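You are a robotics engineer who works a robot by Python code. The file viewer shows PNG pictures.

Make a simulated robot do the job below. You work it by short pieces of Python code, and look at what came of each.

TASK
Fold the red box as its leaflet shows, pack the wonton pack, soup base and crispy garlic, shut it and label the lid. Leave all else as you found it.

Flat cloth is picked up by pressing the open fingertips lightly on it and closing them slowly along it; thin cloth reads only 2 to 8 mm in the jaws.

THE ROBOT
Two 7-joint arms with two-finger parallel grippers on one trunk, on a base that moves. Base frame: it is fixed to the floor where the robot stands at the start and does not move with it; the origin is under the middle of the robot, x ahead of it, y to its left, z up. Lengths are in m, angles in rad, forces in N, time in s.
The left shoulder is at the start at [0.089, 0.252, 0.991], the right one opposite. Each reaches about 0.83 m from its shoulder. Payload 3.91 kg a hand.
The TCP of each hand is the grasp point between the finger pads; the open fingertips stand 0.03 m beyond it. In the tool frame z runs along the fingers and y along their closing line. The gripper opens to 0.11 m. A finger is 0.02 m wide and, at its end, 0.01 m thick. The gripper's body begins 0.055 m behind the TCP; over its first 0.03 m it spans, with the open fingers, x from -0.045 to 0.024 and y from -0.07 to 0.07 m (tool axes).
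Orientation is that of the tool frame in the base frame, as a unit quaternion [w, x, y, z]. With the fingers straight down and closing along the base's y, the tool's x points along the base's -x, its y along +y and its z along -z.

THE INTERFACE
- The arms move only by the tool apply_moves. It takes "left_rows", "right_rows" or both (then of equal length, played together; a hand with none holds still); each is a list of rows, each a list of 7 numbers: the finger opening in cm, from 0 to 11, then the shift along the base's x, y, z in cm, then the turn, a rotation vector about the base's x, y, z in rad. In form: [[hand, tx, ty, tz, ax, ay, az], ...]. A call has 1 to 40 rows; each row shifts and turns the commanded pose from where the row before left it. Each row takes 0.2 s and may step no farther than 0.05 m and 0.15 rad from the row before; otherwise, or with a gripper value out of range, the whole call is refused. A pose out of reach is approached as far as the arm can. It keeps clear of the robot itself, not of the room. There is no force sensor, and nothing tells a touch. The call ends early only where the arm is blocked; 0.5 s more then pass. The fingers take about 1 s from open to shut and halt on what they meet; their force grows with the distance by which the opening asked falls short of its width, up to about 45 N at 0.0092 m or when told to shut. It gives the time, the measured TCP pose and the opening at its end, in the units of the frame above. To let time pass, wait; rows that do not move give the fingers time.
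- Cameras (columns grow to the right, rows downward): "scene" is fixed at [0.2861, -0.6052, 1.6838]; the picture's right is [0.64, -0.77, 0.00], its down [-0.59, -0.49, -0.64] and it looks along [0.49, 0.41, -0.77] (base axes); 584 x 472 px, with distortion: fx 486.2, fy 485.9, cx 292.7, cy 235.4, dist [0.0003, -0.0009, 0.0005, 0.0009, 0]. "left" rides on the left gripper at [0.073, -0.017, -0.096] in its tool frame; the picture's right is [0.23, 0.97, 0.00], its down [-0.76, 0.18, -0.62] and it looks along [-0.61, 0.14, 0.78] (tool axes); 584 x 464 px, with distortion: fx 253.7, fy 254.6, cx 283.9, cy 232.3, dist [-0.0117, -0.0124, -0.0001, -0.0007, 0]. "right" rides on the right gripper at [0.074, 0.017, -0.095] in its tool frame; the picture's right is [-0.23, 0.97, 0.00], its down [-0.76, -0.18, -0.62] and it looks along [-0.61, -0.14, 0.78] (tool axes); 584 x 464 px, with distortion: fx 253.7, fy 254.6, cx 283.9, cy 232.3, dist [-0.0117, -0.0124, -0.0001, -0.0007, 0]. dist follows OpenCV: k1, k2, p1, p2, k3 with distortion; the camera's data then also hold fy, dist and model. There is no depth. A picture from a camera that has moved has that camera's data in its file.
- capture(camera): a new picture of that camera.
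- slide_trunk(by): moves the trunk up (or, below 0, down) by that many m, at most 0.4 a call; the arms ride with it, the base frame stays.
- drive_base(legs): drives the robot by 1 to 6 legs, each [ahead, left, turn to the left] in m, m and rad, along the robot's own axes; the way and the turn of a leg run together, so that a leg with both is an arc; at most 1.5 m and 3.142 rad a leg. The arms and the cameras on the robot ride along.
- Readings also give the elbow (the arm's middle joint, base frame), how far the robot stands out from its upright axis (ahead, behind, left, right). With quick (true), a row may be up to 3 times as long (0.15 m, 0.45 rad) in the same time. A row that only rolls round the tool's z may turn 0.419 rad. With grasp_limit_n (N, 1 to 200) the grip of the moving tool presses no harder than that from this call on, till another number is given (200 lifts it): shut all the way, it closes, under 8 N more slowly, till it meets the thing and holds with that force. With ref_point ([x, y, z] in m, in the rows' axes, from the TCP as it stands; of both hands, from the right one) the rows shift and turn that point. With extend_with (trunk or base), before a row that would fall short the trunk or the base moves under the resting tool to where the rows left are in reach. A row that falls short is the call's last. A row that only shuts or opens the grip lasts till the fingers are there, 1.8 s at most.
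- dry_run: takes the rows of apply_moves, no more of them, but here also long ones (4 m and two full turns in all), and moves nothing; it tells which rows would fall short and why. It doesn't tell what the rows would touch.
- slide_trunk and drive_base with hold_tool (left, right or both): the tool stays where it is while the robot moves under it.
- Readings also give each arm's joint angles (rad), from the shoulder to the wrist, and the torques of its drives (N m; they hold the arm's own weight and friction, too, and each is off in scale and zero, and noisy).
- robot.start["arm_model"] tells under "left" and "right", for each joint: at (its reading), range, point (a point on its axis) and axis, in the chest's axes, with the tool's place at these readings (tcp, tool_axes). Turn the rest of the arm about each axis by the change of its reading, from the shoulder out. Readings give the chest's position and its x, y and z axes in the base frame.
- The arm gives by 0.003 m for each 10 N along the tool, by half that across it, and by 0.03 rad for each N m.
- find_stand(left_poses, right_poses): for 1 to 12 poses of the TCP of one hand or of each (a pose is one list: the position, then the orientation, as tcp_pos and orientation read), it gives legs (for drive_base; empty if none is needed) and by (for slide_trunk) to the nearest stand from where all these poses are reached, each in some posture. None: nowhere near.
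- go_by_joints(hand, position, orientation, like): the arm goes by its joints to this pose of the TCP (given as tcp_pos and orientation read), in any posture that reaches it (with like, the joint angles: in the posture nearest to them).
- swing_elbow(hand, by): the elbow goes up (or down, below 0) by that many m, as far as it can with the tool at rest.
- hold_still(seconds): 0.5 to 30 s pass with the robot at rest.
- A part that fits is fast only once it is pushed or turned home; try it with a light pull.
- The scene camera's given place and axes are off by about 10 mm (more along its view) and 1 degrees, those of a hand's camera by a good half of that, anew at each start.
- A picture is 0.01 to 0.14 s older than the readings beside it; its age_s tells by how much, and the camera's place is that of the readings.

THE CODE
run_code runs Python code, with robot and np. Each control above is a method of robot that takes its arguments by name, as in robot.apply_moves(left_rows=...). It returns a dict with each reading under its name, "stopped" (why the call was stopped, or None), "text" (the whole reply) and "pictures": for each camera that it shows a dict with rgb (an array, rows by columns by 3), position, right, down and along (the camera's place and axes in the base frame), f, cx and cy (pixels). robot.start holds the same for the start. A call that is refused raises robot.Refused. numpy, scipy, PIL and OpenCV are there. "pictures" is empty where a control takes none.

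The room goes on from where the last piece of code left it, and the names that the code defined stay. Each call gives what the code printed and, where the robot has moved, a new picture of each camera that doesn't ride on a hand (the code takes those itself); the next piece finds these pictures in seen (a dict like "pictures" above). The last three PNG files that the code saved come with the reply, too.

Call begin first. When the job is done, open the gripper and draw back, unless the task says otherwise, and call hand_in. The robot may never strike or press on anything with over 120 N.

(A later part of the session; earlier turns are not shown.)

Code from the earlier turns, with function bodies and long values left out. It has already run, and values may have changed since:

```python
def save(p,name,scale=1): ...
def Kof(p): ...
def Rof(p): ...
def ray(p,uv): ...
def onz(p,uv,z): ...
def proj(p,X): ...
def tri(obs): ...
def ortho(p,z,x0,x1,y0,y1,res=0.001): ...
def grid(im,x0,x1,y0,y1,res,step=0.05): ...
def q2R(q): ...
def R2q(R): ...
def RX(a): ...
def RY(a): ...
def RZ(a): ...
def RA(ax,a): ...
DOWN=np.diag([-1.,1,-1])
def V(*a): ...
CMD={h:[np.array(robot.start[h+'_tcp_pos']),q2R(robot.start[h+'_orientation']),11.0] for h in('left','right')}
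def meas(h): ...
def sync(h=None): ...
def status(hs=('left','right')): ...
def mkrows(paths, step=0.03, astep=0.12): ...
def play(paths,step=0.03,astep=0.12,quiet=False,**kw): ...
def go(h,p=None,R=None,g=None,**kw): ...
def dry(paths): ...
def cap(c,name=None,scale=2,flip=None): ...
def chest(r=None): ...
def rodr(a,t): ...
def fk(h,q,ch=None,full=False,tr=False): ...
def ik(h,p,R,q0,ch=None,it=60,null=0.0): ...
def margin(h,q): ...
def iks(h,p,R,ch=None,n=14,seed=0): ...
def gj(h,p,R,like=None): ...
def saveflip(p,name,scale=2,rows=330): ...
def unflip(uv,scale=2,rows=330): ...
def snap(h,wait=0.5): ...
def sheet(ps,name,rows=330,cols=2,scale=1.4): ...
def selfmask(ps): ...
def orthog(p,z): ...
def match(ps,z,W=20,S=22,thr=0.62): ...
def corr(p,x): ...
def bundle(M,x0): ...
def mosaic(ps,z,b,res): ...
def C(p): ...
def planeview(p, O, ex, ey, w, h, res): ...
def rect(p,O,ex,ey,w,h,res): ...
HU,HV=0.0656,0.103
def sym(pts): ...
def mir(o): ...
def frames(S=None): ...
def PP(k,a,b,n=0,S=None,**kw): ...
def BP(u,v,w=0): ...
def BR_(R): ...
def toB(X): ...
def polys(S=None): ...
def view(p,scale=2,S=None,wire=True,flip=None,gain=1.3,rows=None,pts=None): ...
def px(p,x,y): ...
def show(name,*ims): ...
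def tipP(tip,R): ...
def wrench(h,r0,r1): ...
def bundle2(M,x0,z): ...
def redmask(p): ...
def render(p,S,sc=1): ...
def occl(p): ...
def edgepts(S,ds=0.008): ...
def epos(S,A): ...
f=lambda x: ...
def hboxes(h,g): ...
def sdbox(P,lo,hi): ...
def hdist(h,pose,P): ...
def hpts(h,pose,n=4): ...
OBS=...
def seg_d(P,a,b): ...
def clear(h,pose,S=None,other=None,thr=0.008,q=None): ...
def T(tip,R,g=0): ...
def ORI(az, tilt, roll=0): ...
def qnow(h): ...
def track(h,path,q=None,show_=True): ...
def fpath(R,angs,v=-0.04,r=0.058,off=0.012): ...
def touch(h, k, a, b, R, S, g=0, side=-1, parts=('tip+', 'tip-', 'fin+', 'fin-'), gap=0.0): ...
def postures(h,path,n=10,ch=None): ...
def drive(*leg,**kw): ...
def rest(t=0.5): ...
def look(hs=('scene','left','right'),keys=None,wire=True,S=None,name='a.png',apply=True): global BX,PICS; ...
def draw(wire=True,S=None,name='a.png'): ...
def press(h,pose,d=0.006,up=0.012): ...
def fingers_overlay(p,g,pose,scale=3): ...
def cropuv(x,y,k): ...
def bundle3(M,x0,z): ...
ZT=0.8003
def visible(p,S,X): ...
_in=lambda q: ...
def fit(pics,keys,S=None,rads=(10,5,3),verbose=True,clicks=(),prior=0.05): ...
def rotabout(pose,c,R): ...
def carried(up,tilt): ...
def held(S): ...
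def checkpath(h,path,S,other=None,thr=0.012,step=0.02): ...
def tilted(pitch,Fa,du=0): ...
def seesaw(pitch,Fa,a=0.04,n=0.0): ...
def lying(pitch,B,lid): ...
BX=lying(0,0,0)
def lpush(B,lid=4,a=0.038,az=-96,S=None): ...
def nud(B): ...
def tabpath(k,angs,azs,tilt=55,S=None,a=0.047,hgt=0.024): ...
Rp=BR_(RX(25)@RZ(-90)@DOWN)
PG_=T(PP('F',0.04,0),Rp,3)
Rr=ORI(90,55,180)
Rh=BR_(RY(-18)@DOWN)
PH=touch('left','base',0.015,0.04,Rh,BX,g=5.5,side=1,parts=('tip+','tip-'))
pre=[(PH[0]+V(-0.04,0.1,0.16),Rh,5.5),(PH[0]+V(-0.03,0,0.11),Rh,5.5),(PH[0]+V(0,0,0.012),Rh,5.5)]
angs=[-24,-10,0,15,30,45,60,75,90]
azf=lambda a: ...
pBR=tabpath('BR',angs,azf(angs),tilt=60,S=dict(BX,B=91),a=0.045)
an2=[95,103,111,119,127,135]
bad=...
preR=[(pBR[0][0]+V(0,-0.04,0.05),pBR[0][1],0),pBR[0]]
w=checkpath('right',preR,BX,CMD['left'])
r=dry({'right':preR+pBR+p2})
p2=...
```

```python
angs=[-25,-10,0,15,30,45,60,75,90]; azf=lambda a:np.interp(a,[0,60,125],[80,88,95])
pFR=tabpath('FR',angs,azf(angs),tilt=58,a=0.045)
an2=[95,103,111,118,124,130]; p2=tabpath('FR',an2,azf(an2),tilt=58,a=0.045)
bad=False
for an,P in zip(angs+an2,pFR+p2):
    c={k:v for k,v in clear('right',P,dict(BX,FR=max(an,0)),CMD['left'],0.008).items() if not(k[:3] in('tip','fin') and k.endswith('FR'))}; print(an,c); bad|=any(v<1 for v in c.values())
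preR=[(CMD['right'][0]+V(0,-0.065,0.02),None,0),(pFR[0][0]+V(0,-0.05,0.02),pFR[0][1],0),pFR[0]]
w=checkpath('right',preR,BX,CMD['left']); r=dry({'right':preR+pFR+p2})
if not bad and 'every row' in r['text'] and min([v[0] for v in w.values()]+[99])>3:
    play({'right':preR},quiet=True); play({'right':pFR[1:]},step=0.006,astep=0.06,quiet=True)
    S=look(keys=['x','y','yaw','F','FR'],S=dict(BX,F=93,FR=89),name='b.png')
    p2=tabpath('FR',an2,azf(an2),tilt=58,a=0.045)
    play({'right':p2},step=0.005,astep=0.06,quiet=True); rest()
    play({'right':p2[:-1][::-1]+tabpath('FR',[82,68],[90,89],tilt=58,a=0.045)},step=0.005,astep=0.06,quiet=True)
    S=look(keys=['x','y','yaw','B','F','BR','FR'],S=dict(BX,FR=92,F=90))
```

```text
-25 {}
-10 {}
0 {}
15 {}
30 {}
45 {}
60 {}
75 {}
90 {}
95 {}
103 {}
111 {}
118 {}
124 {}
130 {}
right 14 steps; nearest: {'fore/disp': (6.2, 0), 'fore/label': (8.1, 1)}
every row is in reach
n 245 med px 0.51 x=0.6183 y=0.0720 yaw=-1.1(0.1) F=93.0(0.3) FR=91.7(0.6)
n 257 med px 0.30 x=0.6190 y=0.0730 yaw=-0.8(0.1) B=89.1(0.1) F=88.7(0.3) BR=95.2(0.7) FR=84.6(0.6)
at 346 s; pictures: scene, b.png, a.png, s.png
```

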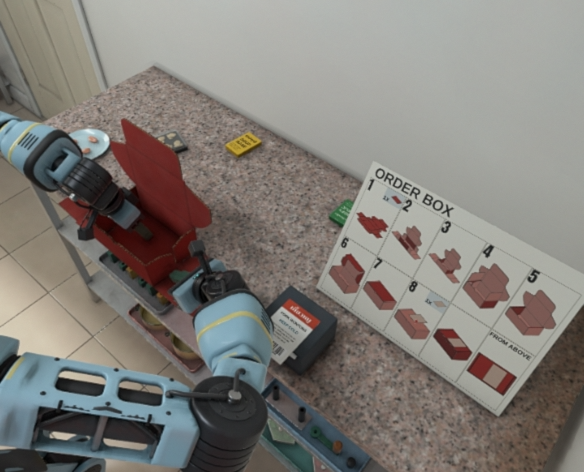

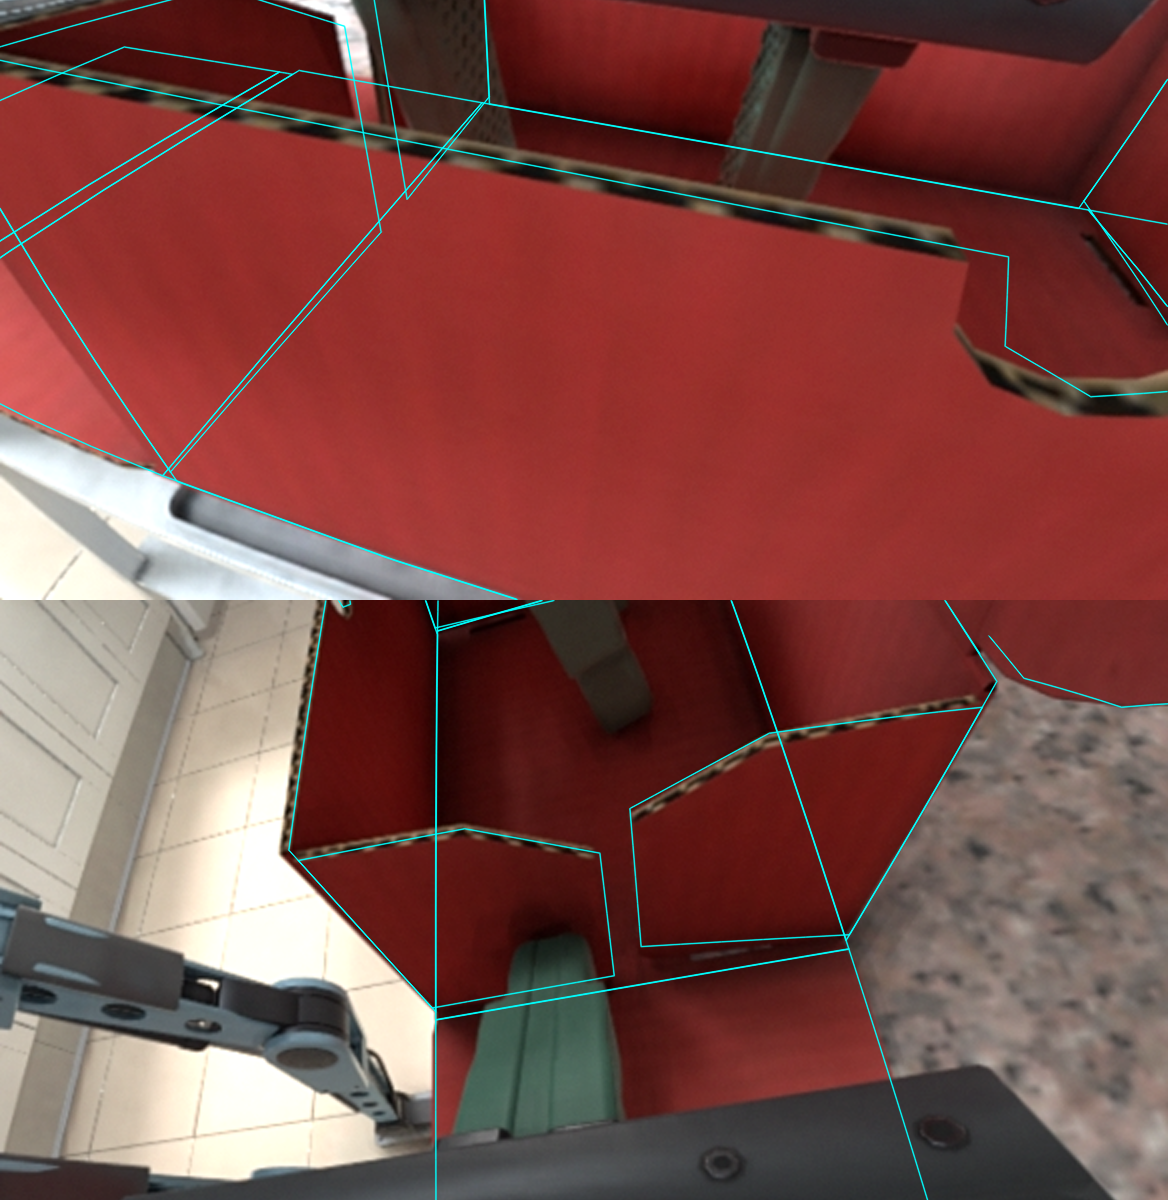

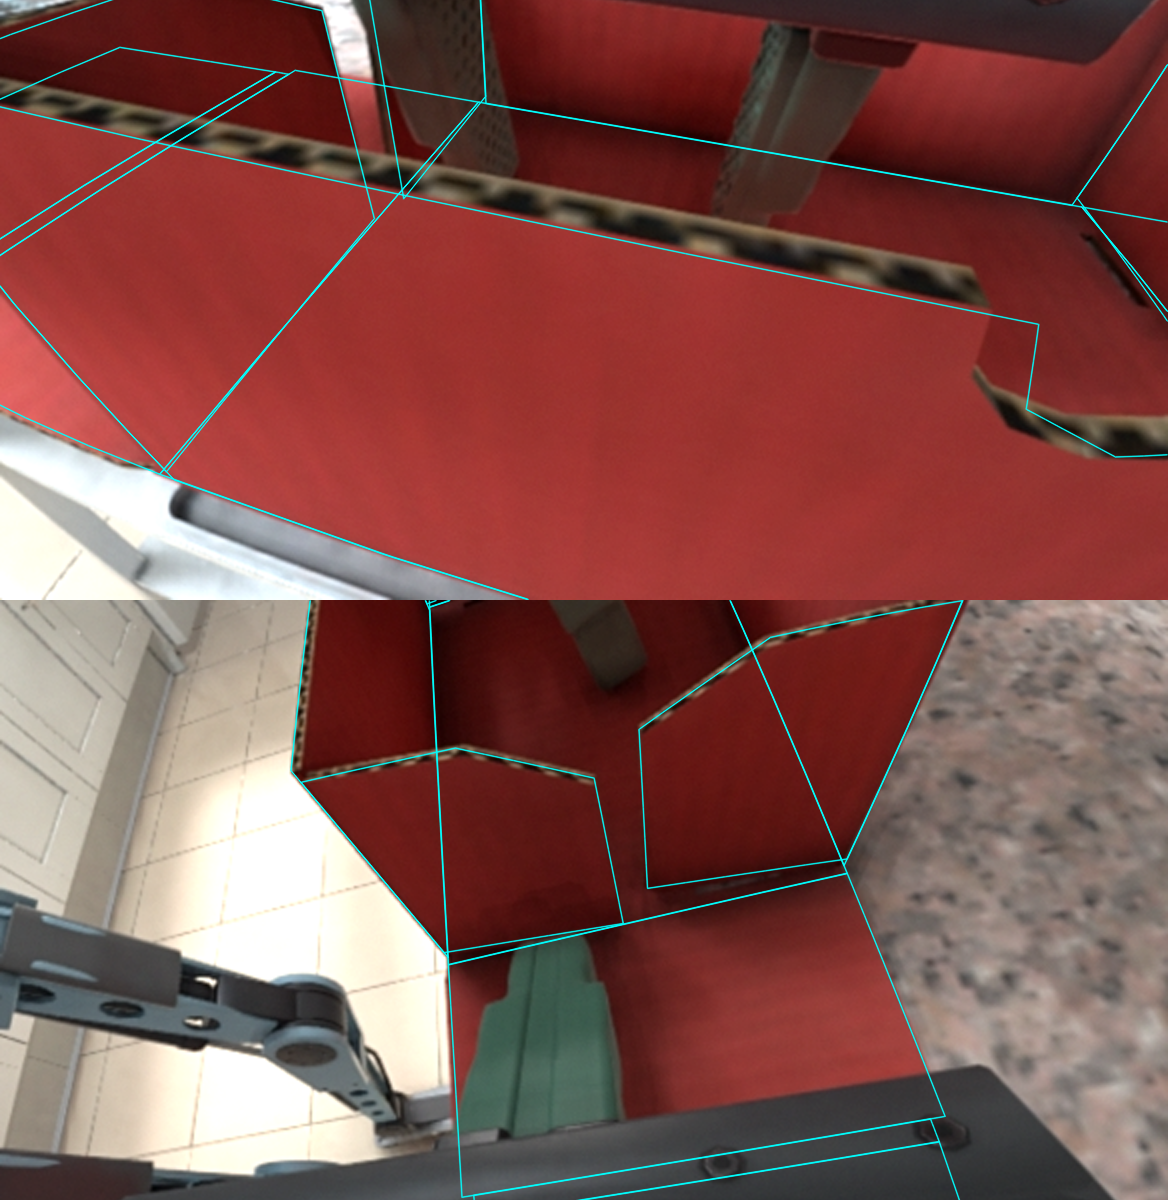

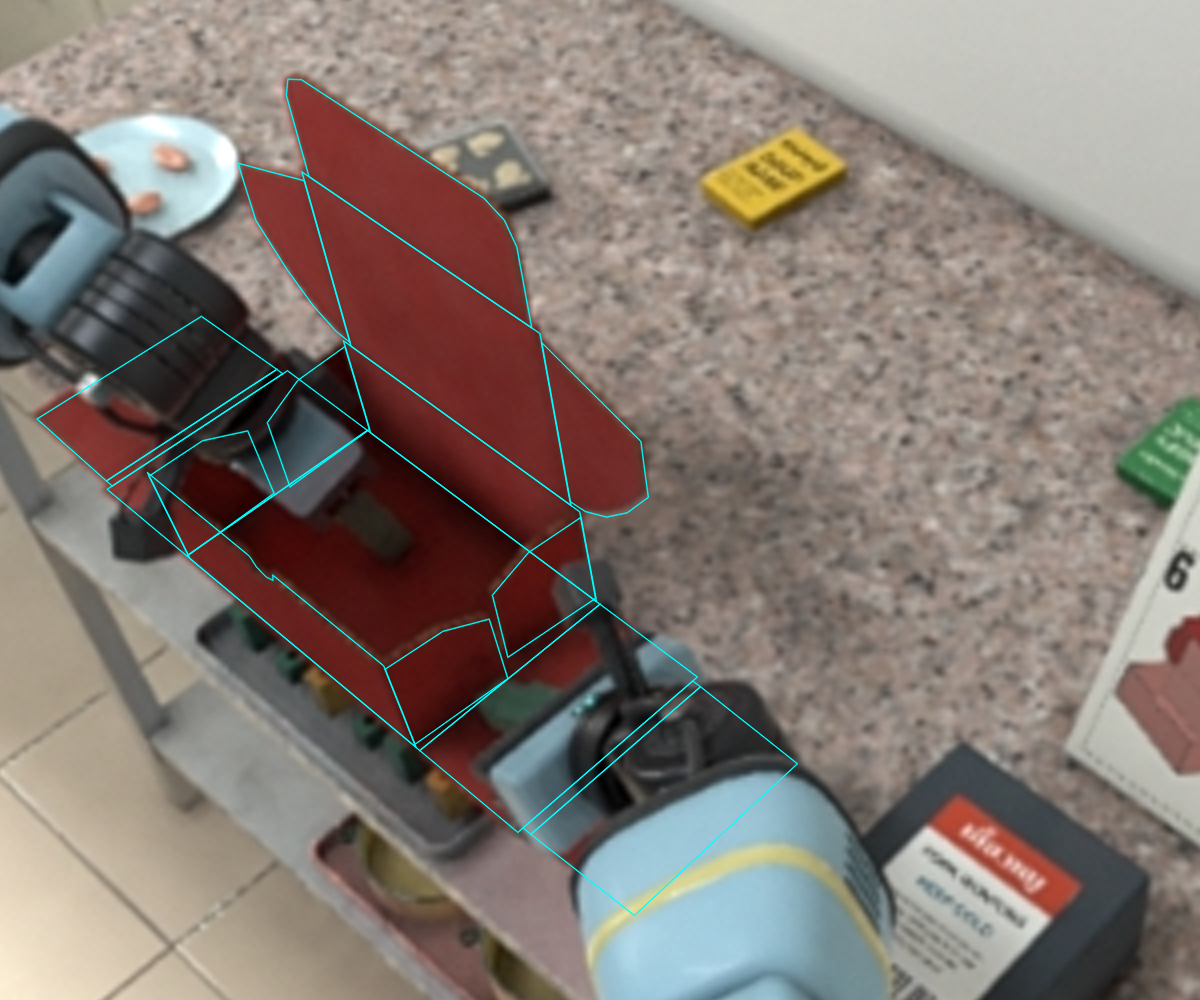

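```python
an2=[85,100,112,122,130,137]; p2=tabpath('FR',an2,azf(an2),tilt=58,a=0.045,S=dict(BX,F=91))
play({'right':p2},step=0.005,astep=0.06,quiet=True); rest()
play({'right':p2[:-1][::-1]+tabpath('FR',[68],[89],tilt=58,a=0.045)},step=0.005,astep=0.06)
S=look(keys=['x','y','yaw','B','F','BR','FR'],S=dict(BX,FR=91))
OBS['table']=((0.573,-0.8,ZT-0.03),(1.12,0.65,ZT))
print('panel front edge',PP('R',0.07,-HU),PP('L',0.07,HU))
for az,tilt,roll in [(40,72,180),(55,75,180),(30,70,180)]:
    R=ORI(az,tilt,roll)
    P=touch('right','R',0.062,-0.052,R,BX); print(az,tilt,toB(P[0]+0.03*R[:,2]),P[0]+0.03*R[:,2],clear('right',P,BX,CMD['left']))
    postures('right',[(P[0]+V(-0.03,-0.03,0.08),R,0),(P[0]+V(-0.03,-0.03,-0.005),R,0),P,(P[0]+V(0.01,0.05,0.09),R,0)],n=8)
```

```text
right p [ 0.588  -0.0774  0.8418] err mm [-0.8 -0.4 -0.4] rot err [-0.2  0.  -0.1] gap 0.0 q [1.346, 0.942, -1.564, 1.716, -0.843, 0.621, -1.48] elbow [0.3814, -0.4273, 1.0732]
n 257 med px 0.49 x=0.6185 y=0.0719 yaw=-1.0(0.1) B=89.1(0.1) F=86.5(0.4) BR=96.5(0.9) FR=95.6(0.8)
panel front edge [ 0.5498 -0.0999  0.8015] [0.556  0.2461 0.8015]
40 72 [-0.052  -0.165  -0.0173] [ 0.5636 -0.0921  0.783 ] {'tip+/R': -0.1, 'tip-/R': 0.9, 'fin+/R': 3.3, 'fin-/R': 4.5, 'tip+/Rs': -0.3, 'tip-/Rs': 4.9, 'fin+/Rs': 2.2, 'tip+/Ri': -0.3, 'fin+/Ri': -0.8, 'tip+/table': 0.8, 'tip-/table': 7.0}
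   m 0.24 [-0.17  0.34  0.09  2.28 -1.97  0.71 -0.86] elb [ 0.07 -0.29  0.91] end [ 0.02  0.17 -0.11  2.25 -2.35  0.79 -0.66]
   m 0.24 [-0.15  0.17  0.18  2.28  1.17 -0.88  2.18] elb [ 0.07 -0.24  0.89] end [ 0.01  0.02 -0.02  2.25  0.83 -0.91  2.33]
   m 0.24 [ 0.46  1.26 -1.03  2.28 -1.03 -0.38 -1.3 ] elb [ 0.22 -0.49  1.07] end [ 0.82  1.02 -1.29  2.25 -0.56 -0.54 -1.74]
55 75 [-0.052  -0.165  -0.0161] [ 0.5636 -0.0921  0.7842] {'tip+/R': 0.4, 'tip-/R': -0.0, 'fin+/R': 4.4, 'fin-/R': 4.0, 'tip+/Rs': -0.8, 'tip-/Rs': 0.8, 'fin+/Rs': 1.3, 'fin-/Rs': 3.8, 'tip+/Ri': -1.4, 'tip-/Ri': 3.2, 'fin+/Ri': -4.2, 'fin-/Ri': 3.8, 'body/Ri': -2.0, 'tip+/table': -0.2, 'tip-/table': 7.9}
   m 0.39 [ 1.01  1.33 -1.56  2.13 -2.05 -0.33 -0.23] elb [ 0.26 -0.49  1.11] end [ 0.99  1.09 -1.41  2.12 -1.11 -0.19 -1.14]
   m 0.39 [-0.07  0.5   0.08  2.13 -1.54  0.83 -1.17] elb [ 0.1  -0.34  0.92] end [ 0.15  0.51 -0.23  2.12 -1.86  0.67 -0.86]
   m 0.39 [-0.    0.99 -0.28  2.13 -1.08  0.32 -1.41] elb [ 0.16 -0.45  1.  ] end [ 0.35  0.86 -0.6   2.12 -1.91  0.28 -0.58]
30 70 [-0.052  -0.165  -0.0179] [ 0.5636 -0.0921  0.7824] {'tip+/R': -0.1, 'tip-/R': 1.3, 'fin+/R': 3.6, 'fin-/R': 6.4, 'tip+/Rs': 0.7, 'tip-/Rs': 7.8, 'fin+/Rs': 3.7, 'tip+/Ri': 2.9, 'fin+/Ri': 2.9, 'tip+/table': 1.6, 'tip-/table': 6.5}
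   m 0.16 [-0.2   0.12  0.1   2.35 -2.27  0.76 -0.74] elb [ 0.05 -0.22  0.9 ] end [-0.05 -0.09 -0.08  2.3  -2.6   0.84 -0.67]
   m 0.16 [-0.19 -0.    0.17  2.35  0.91 -0.86  2.28] elb [ 0.05 -0.18  0.89] end [-0.06 -0.16 -0.04  2.3   0.57 -0.88  2.39]
   m 0.16 [ 0.53  1.22 -1.15  2.35 -0.81 -0.65 -1.51] elb [ 0.23 -0.48  1.06] end [ 0.75  0.94 -1.25  2.3  -0.51 -0.8  -1.82]
at 354 s; pictures: scene, a.png, s.png
```

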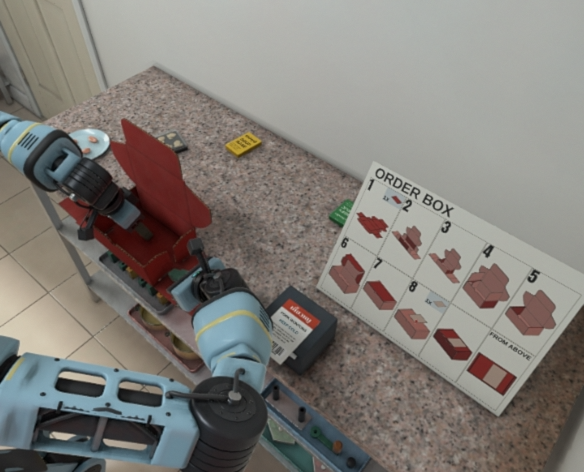

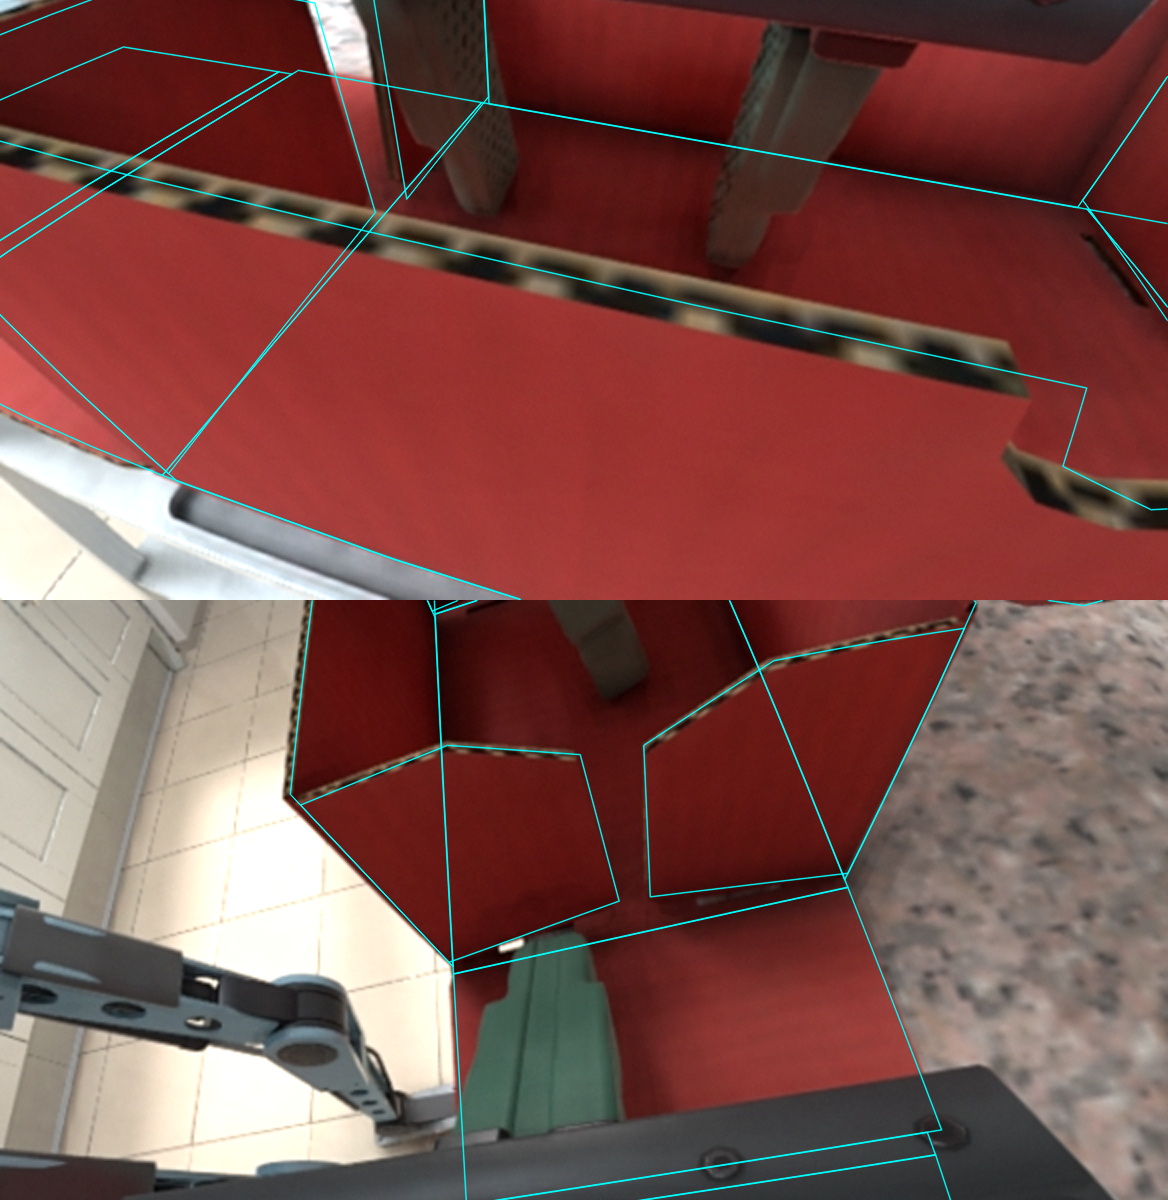

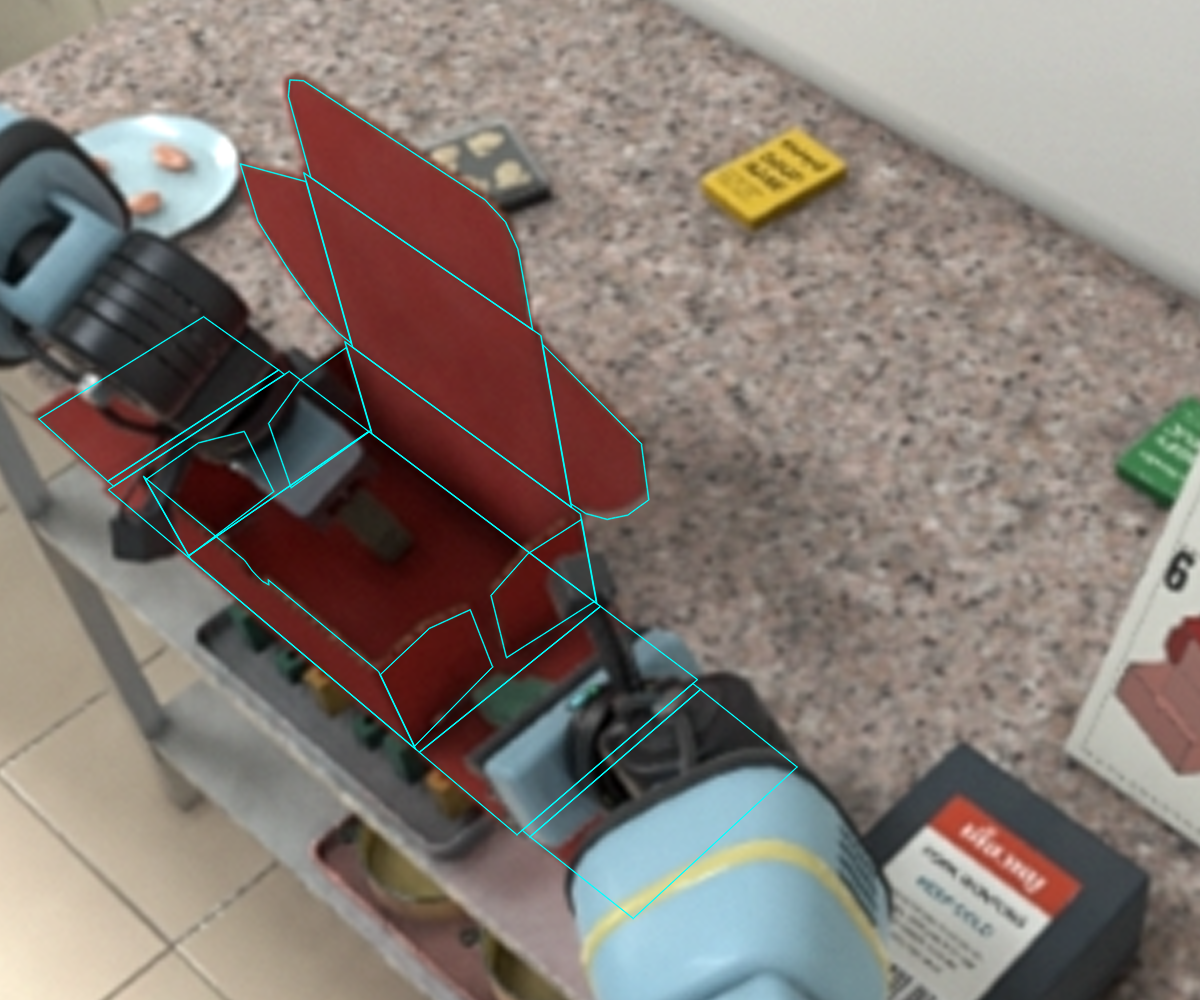

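```python
BX['y']=0.0735
go('left',CMD['left'][0]+V(0,0,0.02),quiet=True,step=0.01)
Rh=BR_(RY(-10)@DOWN); PH=touch('left','base',0.005,0.052,Rh,BX,g=4.8,side=1,parts=('tip+','tip-'))
print(clear('left',PH,BX))
press('left',PH,0.009)
FP=('tip+','tip-','fin+','fin-')
def side1(s,La,phi,az,tilt,u,d=0.05,S=None):
    h='left' if s=='L' else 'right'; sg=1 if s=='R' else -1
    return touch(h,s+'i',d,sg*u,ORI(sg*az,tilt,180),dict(S or BX,**{s:La,s+'i':phi}))
sched=[(0,0,30,72,-0.048),(8,8,32,72,-0.048),(18,15,36,72,-0.046),(30,16,42,74,-0.042),(42,17,50,76,-0.037),(54,18,58,76,-0.032),(66,19,66,76,-0.027),(78,20,73,74,-0.023),(90,21,78,70,-0.02)]
pR=[side1('R',*a) for a in sched]
for a,P in zip(sched,pR): print(a[:2],np.round(toB(P[0]+0.03*P[1][:,2]),3),clear('right',P,dict(BX,R=a[0],Ri=a[1]),CMD['left'],0.005))
R0=pR[0][1]; p0=pR[0][0]
pre=[(CMD['right'][0]+V(0,-0.03,0.06),None,0),(p0+V(-0.02,0.0,0.12),R0,0),(p0+V(-0.03,-0.01,0.05),R0,0),(p0+V(-0.03,-0.01,-0.006),R0,0),(p0+V(0,0,-0.006),R0,0)]
w=checkpath('right',pre,BX,CMD['left']); r=dry({'right':pre+pR})
```

```text
{'tip+/base': -0.1, 'tip-/base': -0.1, 'body/FL': 6.8, 'fin+/BL': 5.9, 'tip+/table': 2.2, 'tip-/table': 2.2}
left press force [  2.4  -4.3 -17.9] err [ 0.8  0.  10.8]
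(0, 0) [-0.048 -0.237 -0.017] {'tip+/Ri': -0.1, 'tip-/Ri': 1.5, 'fin+/Ri': 1.5, 'tip+/table': -0.8, 'tip-/table': 4.0}
(8, 8) [-0.048 -0.238  0.013] {'tip+/Ri': 1.2, 'tip-/Ri': -0.1, 'fin+/Ri': 3.4}
(18, 15) [-0.046 -0.232  0.043] {'tip+/Ri': 4.2, 'tip-/Ri': -0.1}
(30, 16) [-0.042 -0.22   0.07 ] {'tip-/Ri': -0.1}
(42, 17) [-0.037 -0.201  0.094] {'tip-/Ri': -0.1}
(54, 18) [-0.032 -0.175  0.114] {'tip+/Ri': 3.0, 'tip-/Ri': -0.1}
(66, 19) [-0.027 -0.147  0.127] {'tip+/Ri': 2.6, 'tip-/Ri': -0.0}
(78, 20) [-0.023 -0.118  0.134] {'tip+/Ri': 2.8, 'tip-/Ri': -0.1}
(90, 21) [-0.02  -0.086  0.133] {'tip+/Ri': 1.5, 'tip-/Ri': -0.1}
right 21 steps; nearest: {'tip+/Ri': (5.5, 20), 'tip-/Ri': (7.2, 20), 'fin+/Ri': (3.8, 20), 'fin-/Ri': (9.2, 20), 'tip+/table': (-0.8, 20), 'tip-/table': (4.0, 20)}
every row is in reach
at 357 s; pictures: scene
```

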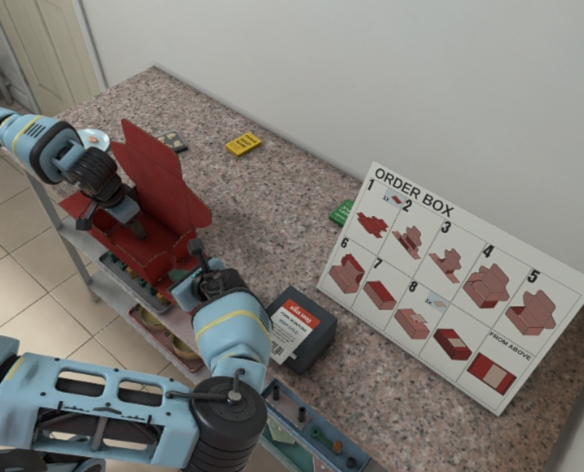

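```python
sched[0]=(0,0,30,72,-0.053); sched[1]=(8,8,32,72,-0.051)
pR=[side1('R',*a) for a in sched]; R0=pR[0][1]; p0=pR[0][0]
pre=[(CMD['right'][0]+V(0,-0.03,0.06),None,0),(p0+V(-0.02,0.0,0.12),R0,0),(p0+V(-0.03,-0.01,0.05),R0,0),(p0+V(-0.03,-0.01,-0.006),R0,0)]
play({'right':pre},step=0.02,astep=0.08)
S=look(keys=['x','y','yaw','B','F'])
```

```text
right p [ 0.5077 -0.1864  0.7878] err mm [ 1.4 -0.1 -0.6] rot err [-0.2  0.  -0.2] gap 0.0 q [0.712, 1.199, -1.51, 2.019, -1.365, -0.695, -0.899] elbow [0.2515, -0.4773, 1.0578]
n 352 med px 0.69 x=0.6177 y=0.0738 yaw=-1.0(0.1) B=88.8(0.1) F=86.7(0.4)
at 364 s; pictures: scene, a.png, s.png
```

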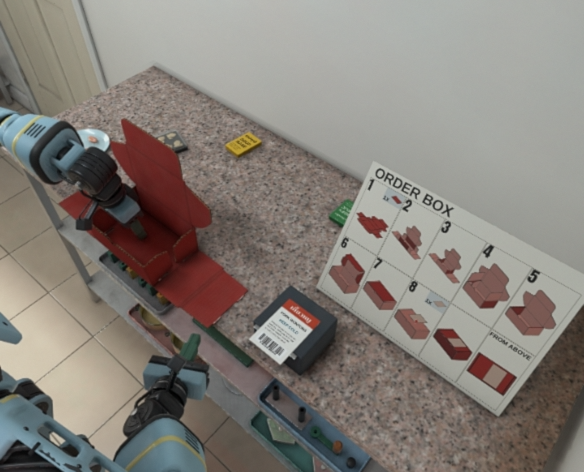

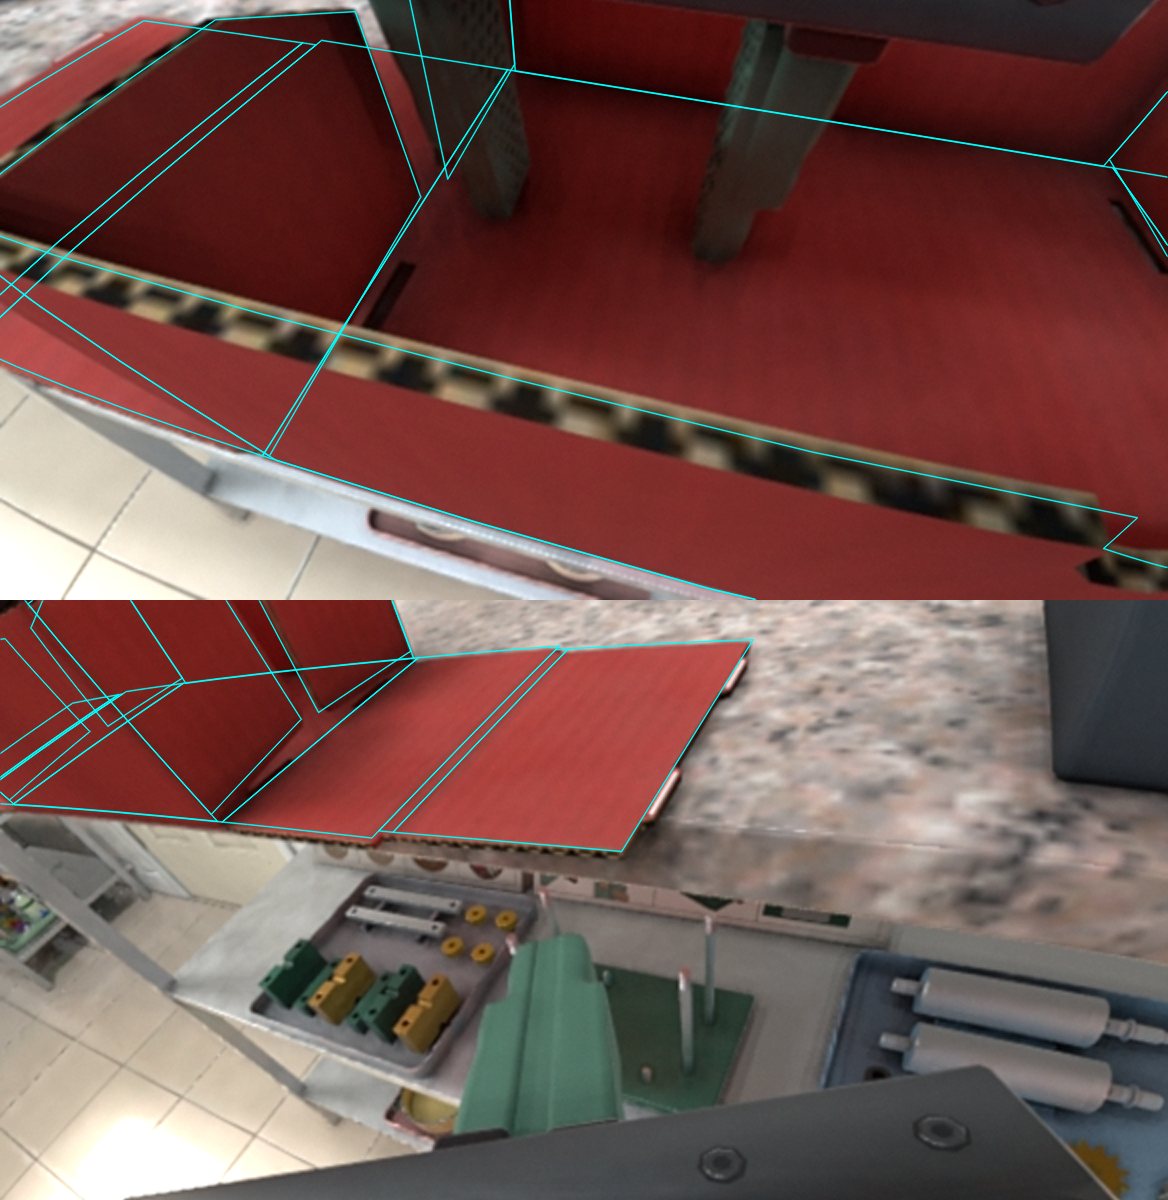

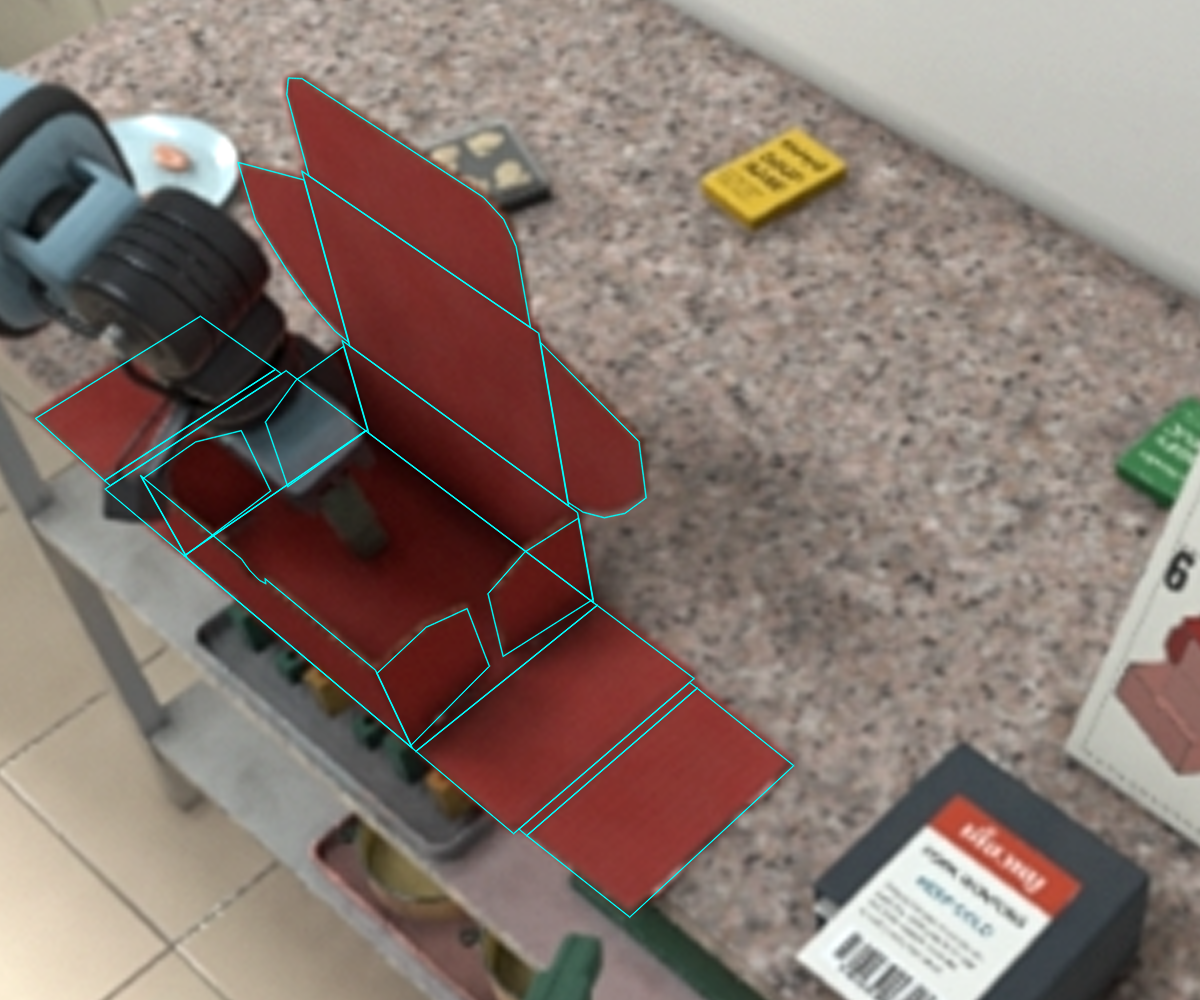

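```python
play({'right':[(p0+V(0,0,-0.006),R0,0)]},step=0.01,quiet=True)
play({'right':pR[:6]},step=0.008,astep=0.06)
S=look(keys=['x','y','yaw','R','Ri'],S=dict(BX,R=54,Ri=18))
```

```text
right p [ 0.5671 -0.1268  0.9226] err mm [-0.4 -1.1  0.6] rot err [-0.2 -0.   0.2] gap 0.0 q [1.265, 1.281, -1.618, 2.115, -2.25, -0.211, 0.113] elbow [0.2936, -0.4878, 1.1201]
n 391 med px 0.48 x=0.6178 y=0.0743 yaw=-1.0(0.1) R=55.0(0.5) Ri=15.8(0.9)
at 371 s; pictures: scene, a.png, s.png
```

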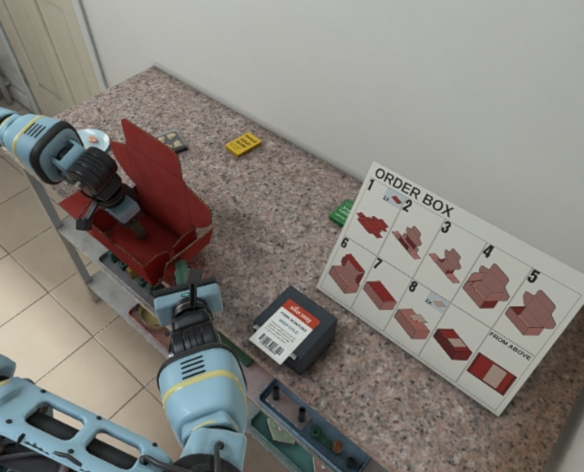

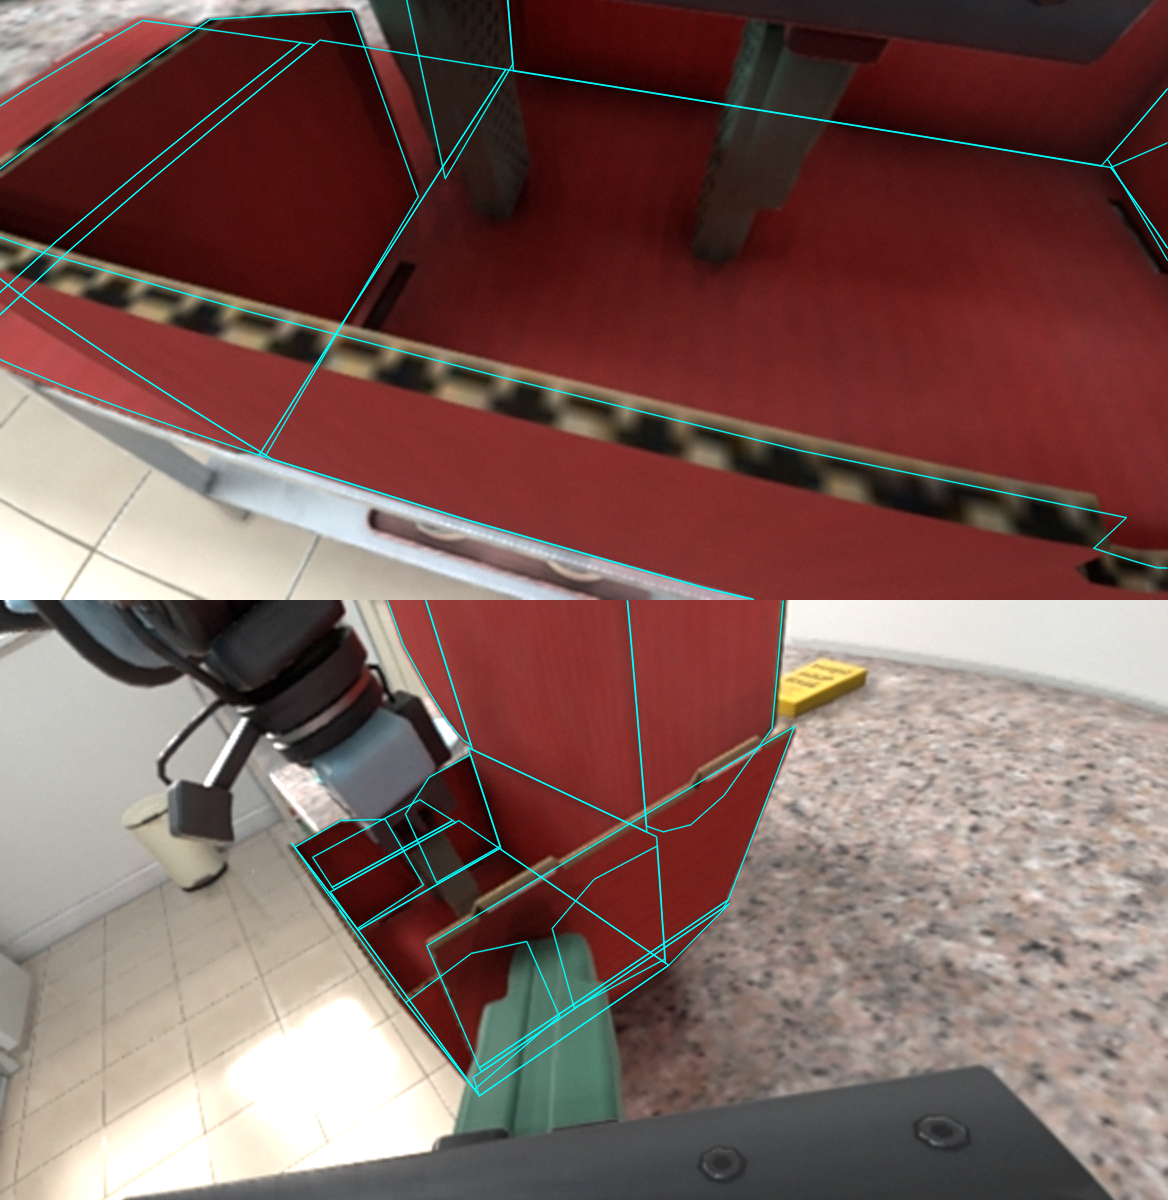

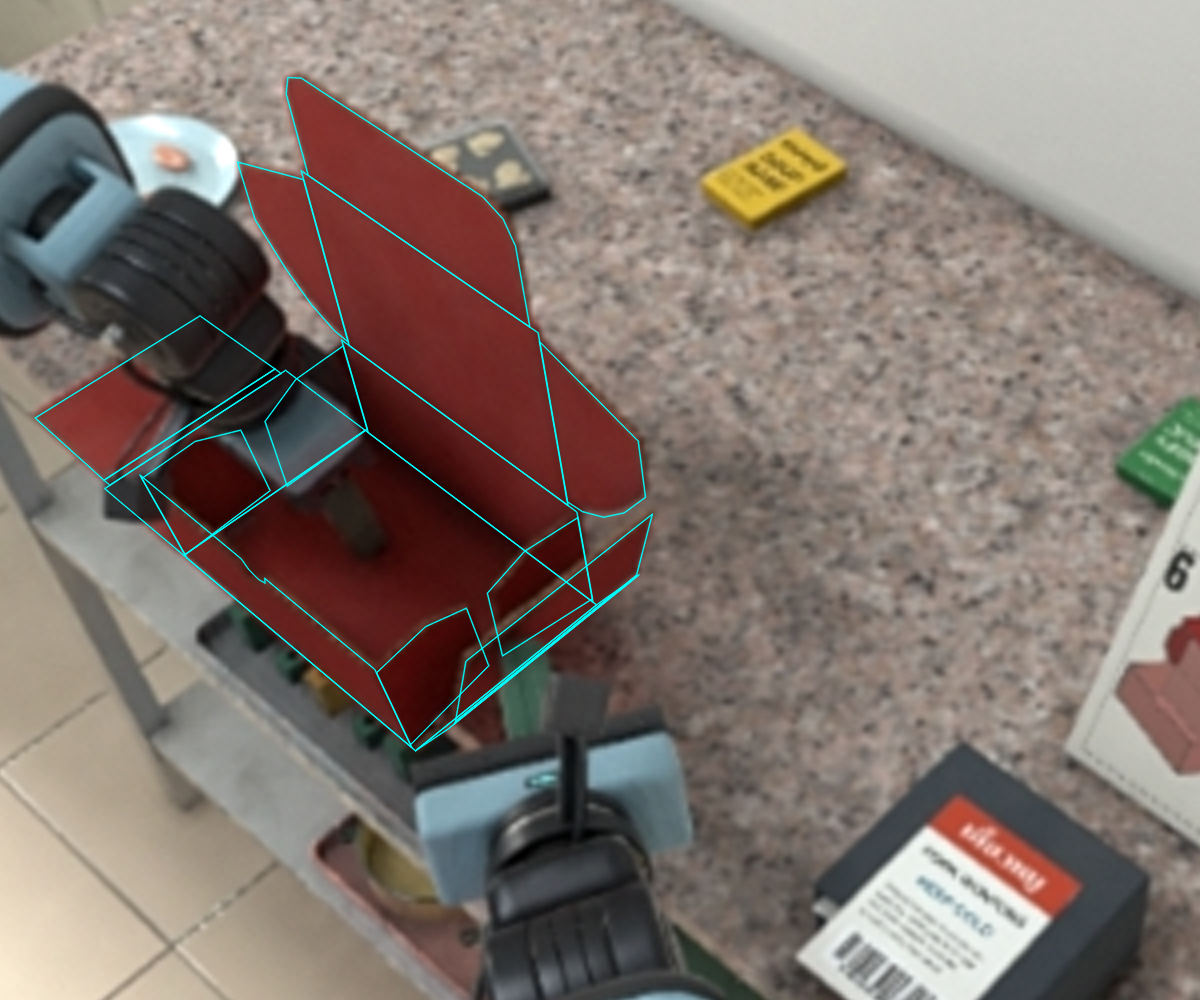

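```python
sched2=[(66,19,66,74,-0.027),(78,20,73,70,-0.023),(90,22,78,66,-0.02),(91,36,80,62,-0.018),(91,50,82,58,-0.016),(91,64,82,54,-0.014),(91,78,82,50,-0.012),(91,92,82,46,-0.01),(91,105,82,40,-0.01),(91,118,82,34,-0.01),(90,130,82,28,-0.01)]
pR2=[side1('R',*a) for a in sched2]
LH=(meas('left')[0],meas('left')[1],4.8)
for a,P in zip(sched2,pR2): print(a[:2],np.round(toB(P[0]+0.03*P[1][:,2]),3),clear('right',P,dict(BX,R=a[0],Ri=a[1]),LH,0.005),{k:v for k,v in clear('left',LH,dict(BX,R=a[0],Ri=a[1])).items() if 'Ri' in k})
r=dry({'right':pR2})
r=dry({'right':pR2[:6]})
if 'every row' in r['text']:
    play({'right':pR2[:6]},step=0.007,astep=0.06)
    S=look(keys=['x','y','yaw','R','Ri','F','B'],S=dict(BX,R=91,Ri=64))
```

```text
(66, 19) [-0.027 -0.148  0.127] {'tip+/Ri': 2.6, 'tip-/Ri': -0.0} {}
(78, 20) [-0.023 -0.118  0.134] {'tip+/Ri': 2.8, 'tip-/Ri': -0.0} {}
(90, 22) [-0.02  -0.086  0.133] {'tip+/Ri': 1.8, 'tip-/Ri': -0.1} {}
(91, 36) [-0.018 -0.072  0.127] {'tip+/Ri': 0.8, 'tip-/Ri': -0.0} {}
(91, 50) [-0.016 -0.063  0.119] {'tip+/Ri': -0.0, 'tip-/Ri': -0.1} {}
(91, 64) [-0.014 -0.055  0.11 ] {'tip+/Ri': -0.1, 'tip-/Ri': 0.3} {}
(91, 78) [-0.012 -0.05   0.1  ] {'tip+/Ri': 0.3, 'tip-/Ri': -0.1} {}
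(91, 92) [-0.01  -0.047  0.089] {'tip+/Ri': 0.8, 'tip-/Ri': -0.1} {}
(91, 105) [-0.01  -0.046  0.078] {'tip+/Ri': 0.1, 'tip-/Ri': -0.1} {}
(91, 118) [-0.01  -0.048  0.067] {'tip+/Ri': -0.1, 'tip-/Ri': 0.5} {}
(90, 130) [-0.01  -0.052  0.058] {'tip+/Ri': -0.0, 'tip-/Ri': 1.2} {}
right hand would fall short: row 10, 11 (row 10: joint 3, 5 at its end (1 is at the shoulder); short by 0.008 m and 0.105 rad; another posture of the arm reaches the last pose; with extend_with the robot looks for a place from which the rows are in reach)
every row is in reach
right p [ 0.5975 -0.006   0.9283] err mm [-1.5 -1.2 -0. ] rot err [ 0.1 -0.2  0.2] gap 0.0 q [2.192, 0.641, -2.445, 1.95, -2.609, -0.182, 0.867] elbow [0.4721, -0.3621, 1.2453]
n 187 med px 0.33 x=0.6181 y=0.0738 yaw=-0.9(0.1) R=91.8(0.5) Ri=62.2(0.9) F=86.4(0.2) B=88.8(0.1)
at 376 s; pictures: scene, a.png, s.png
```

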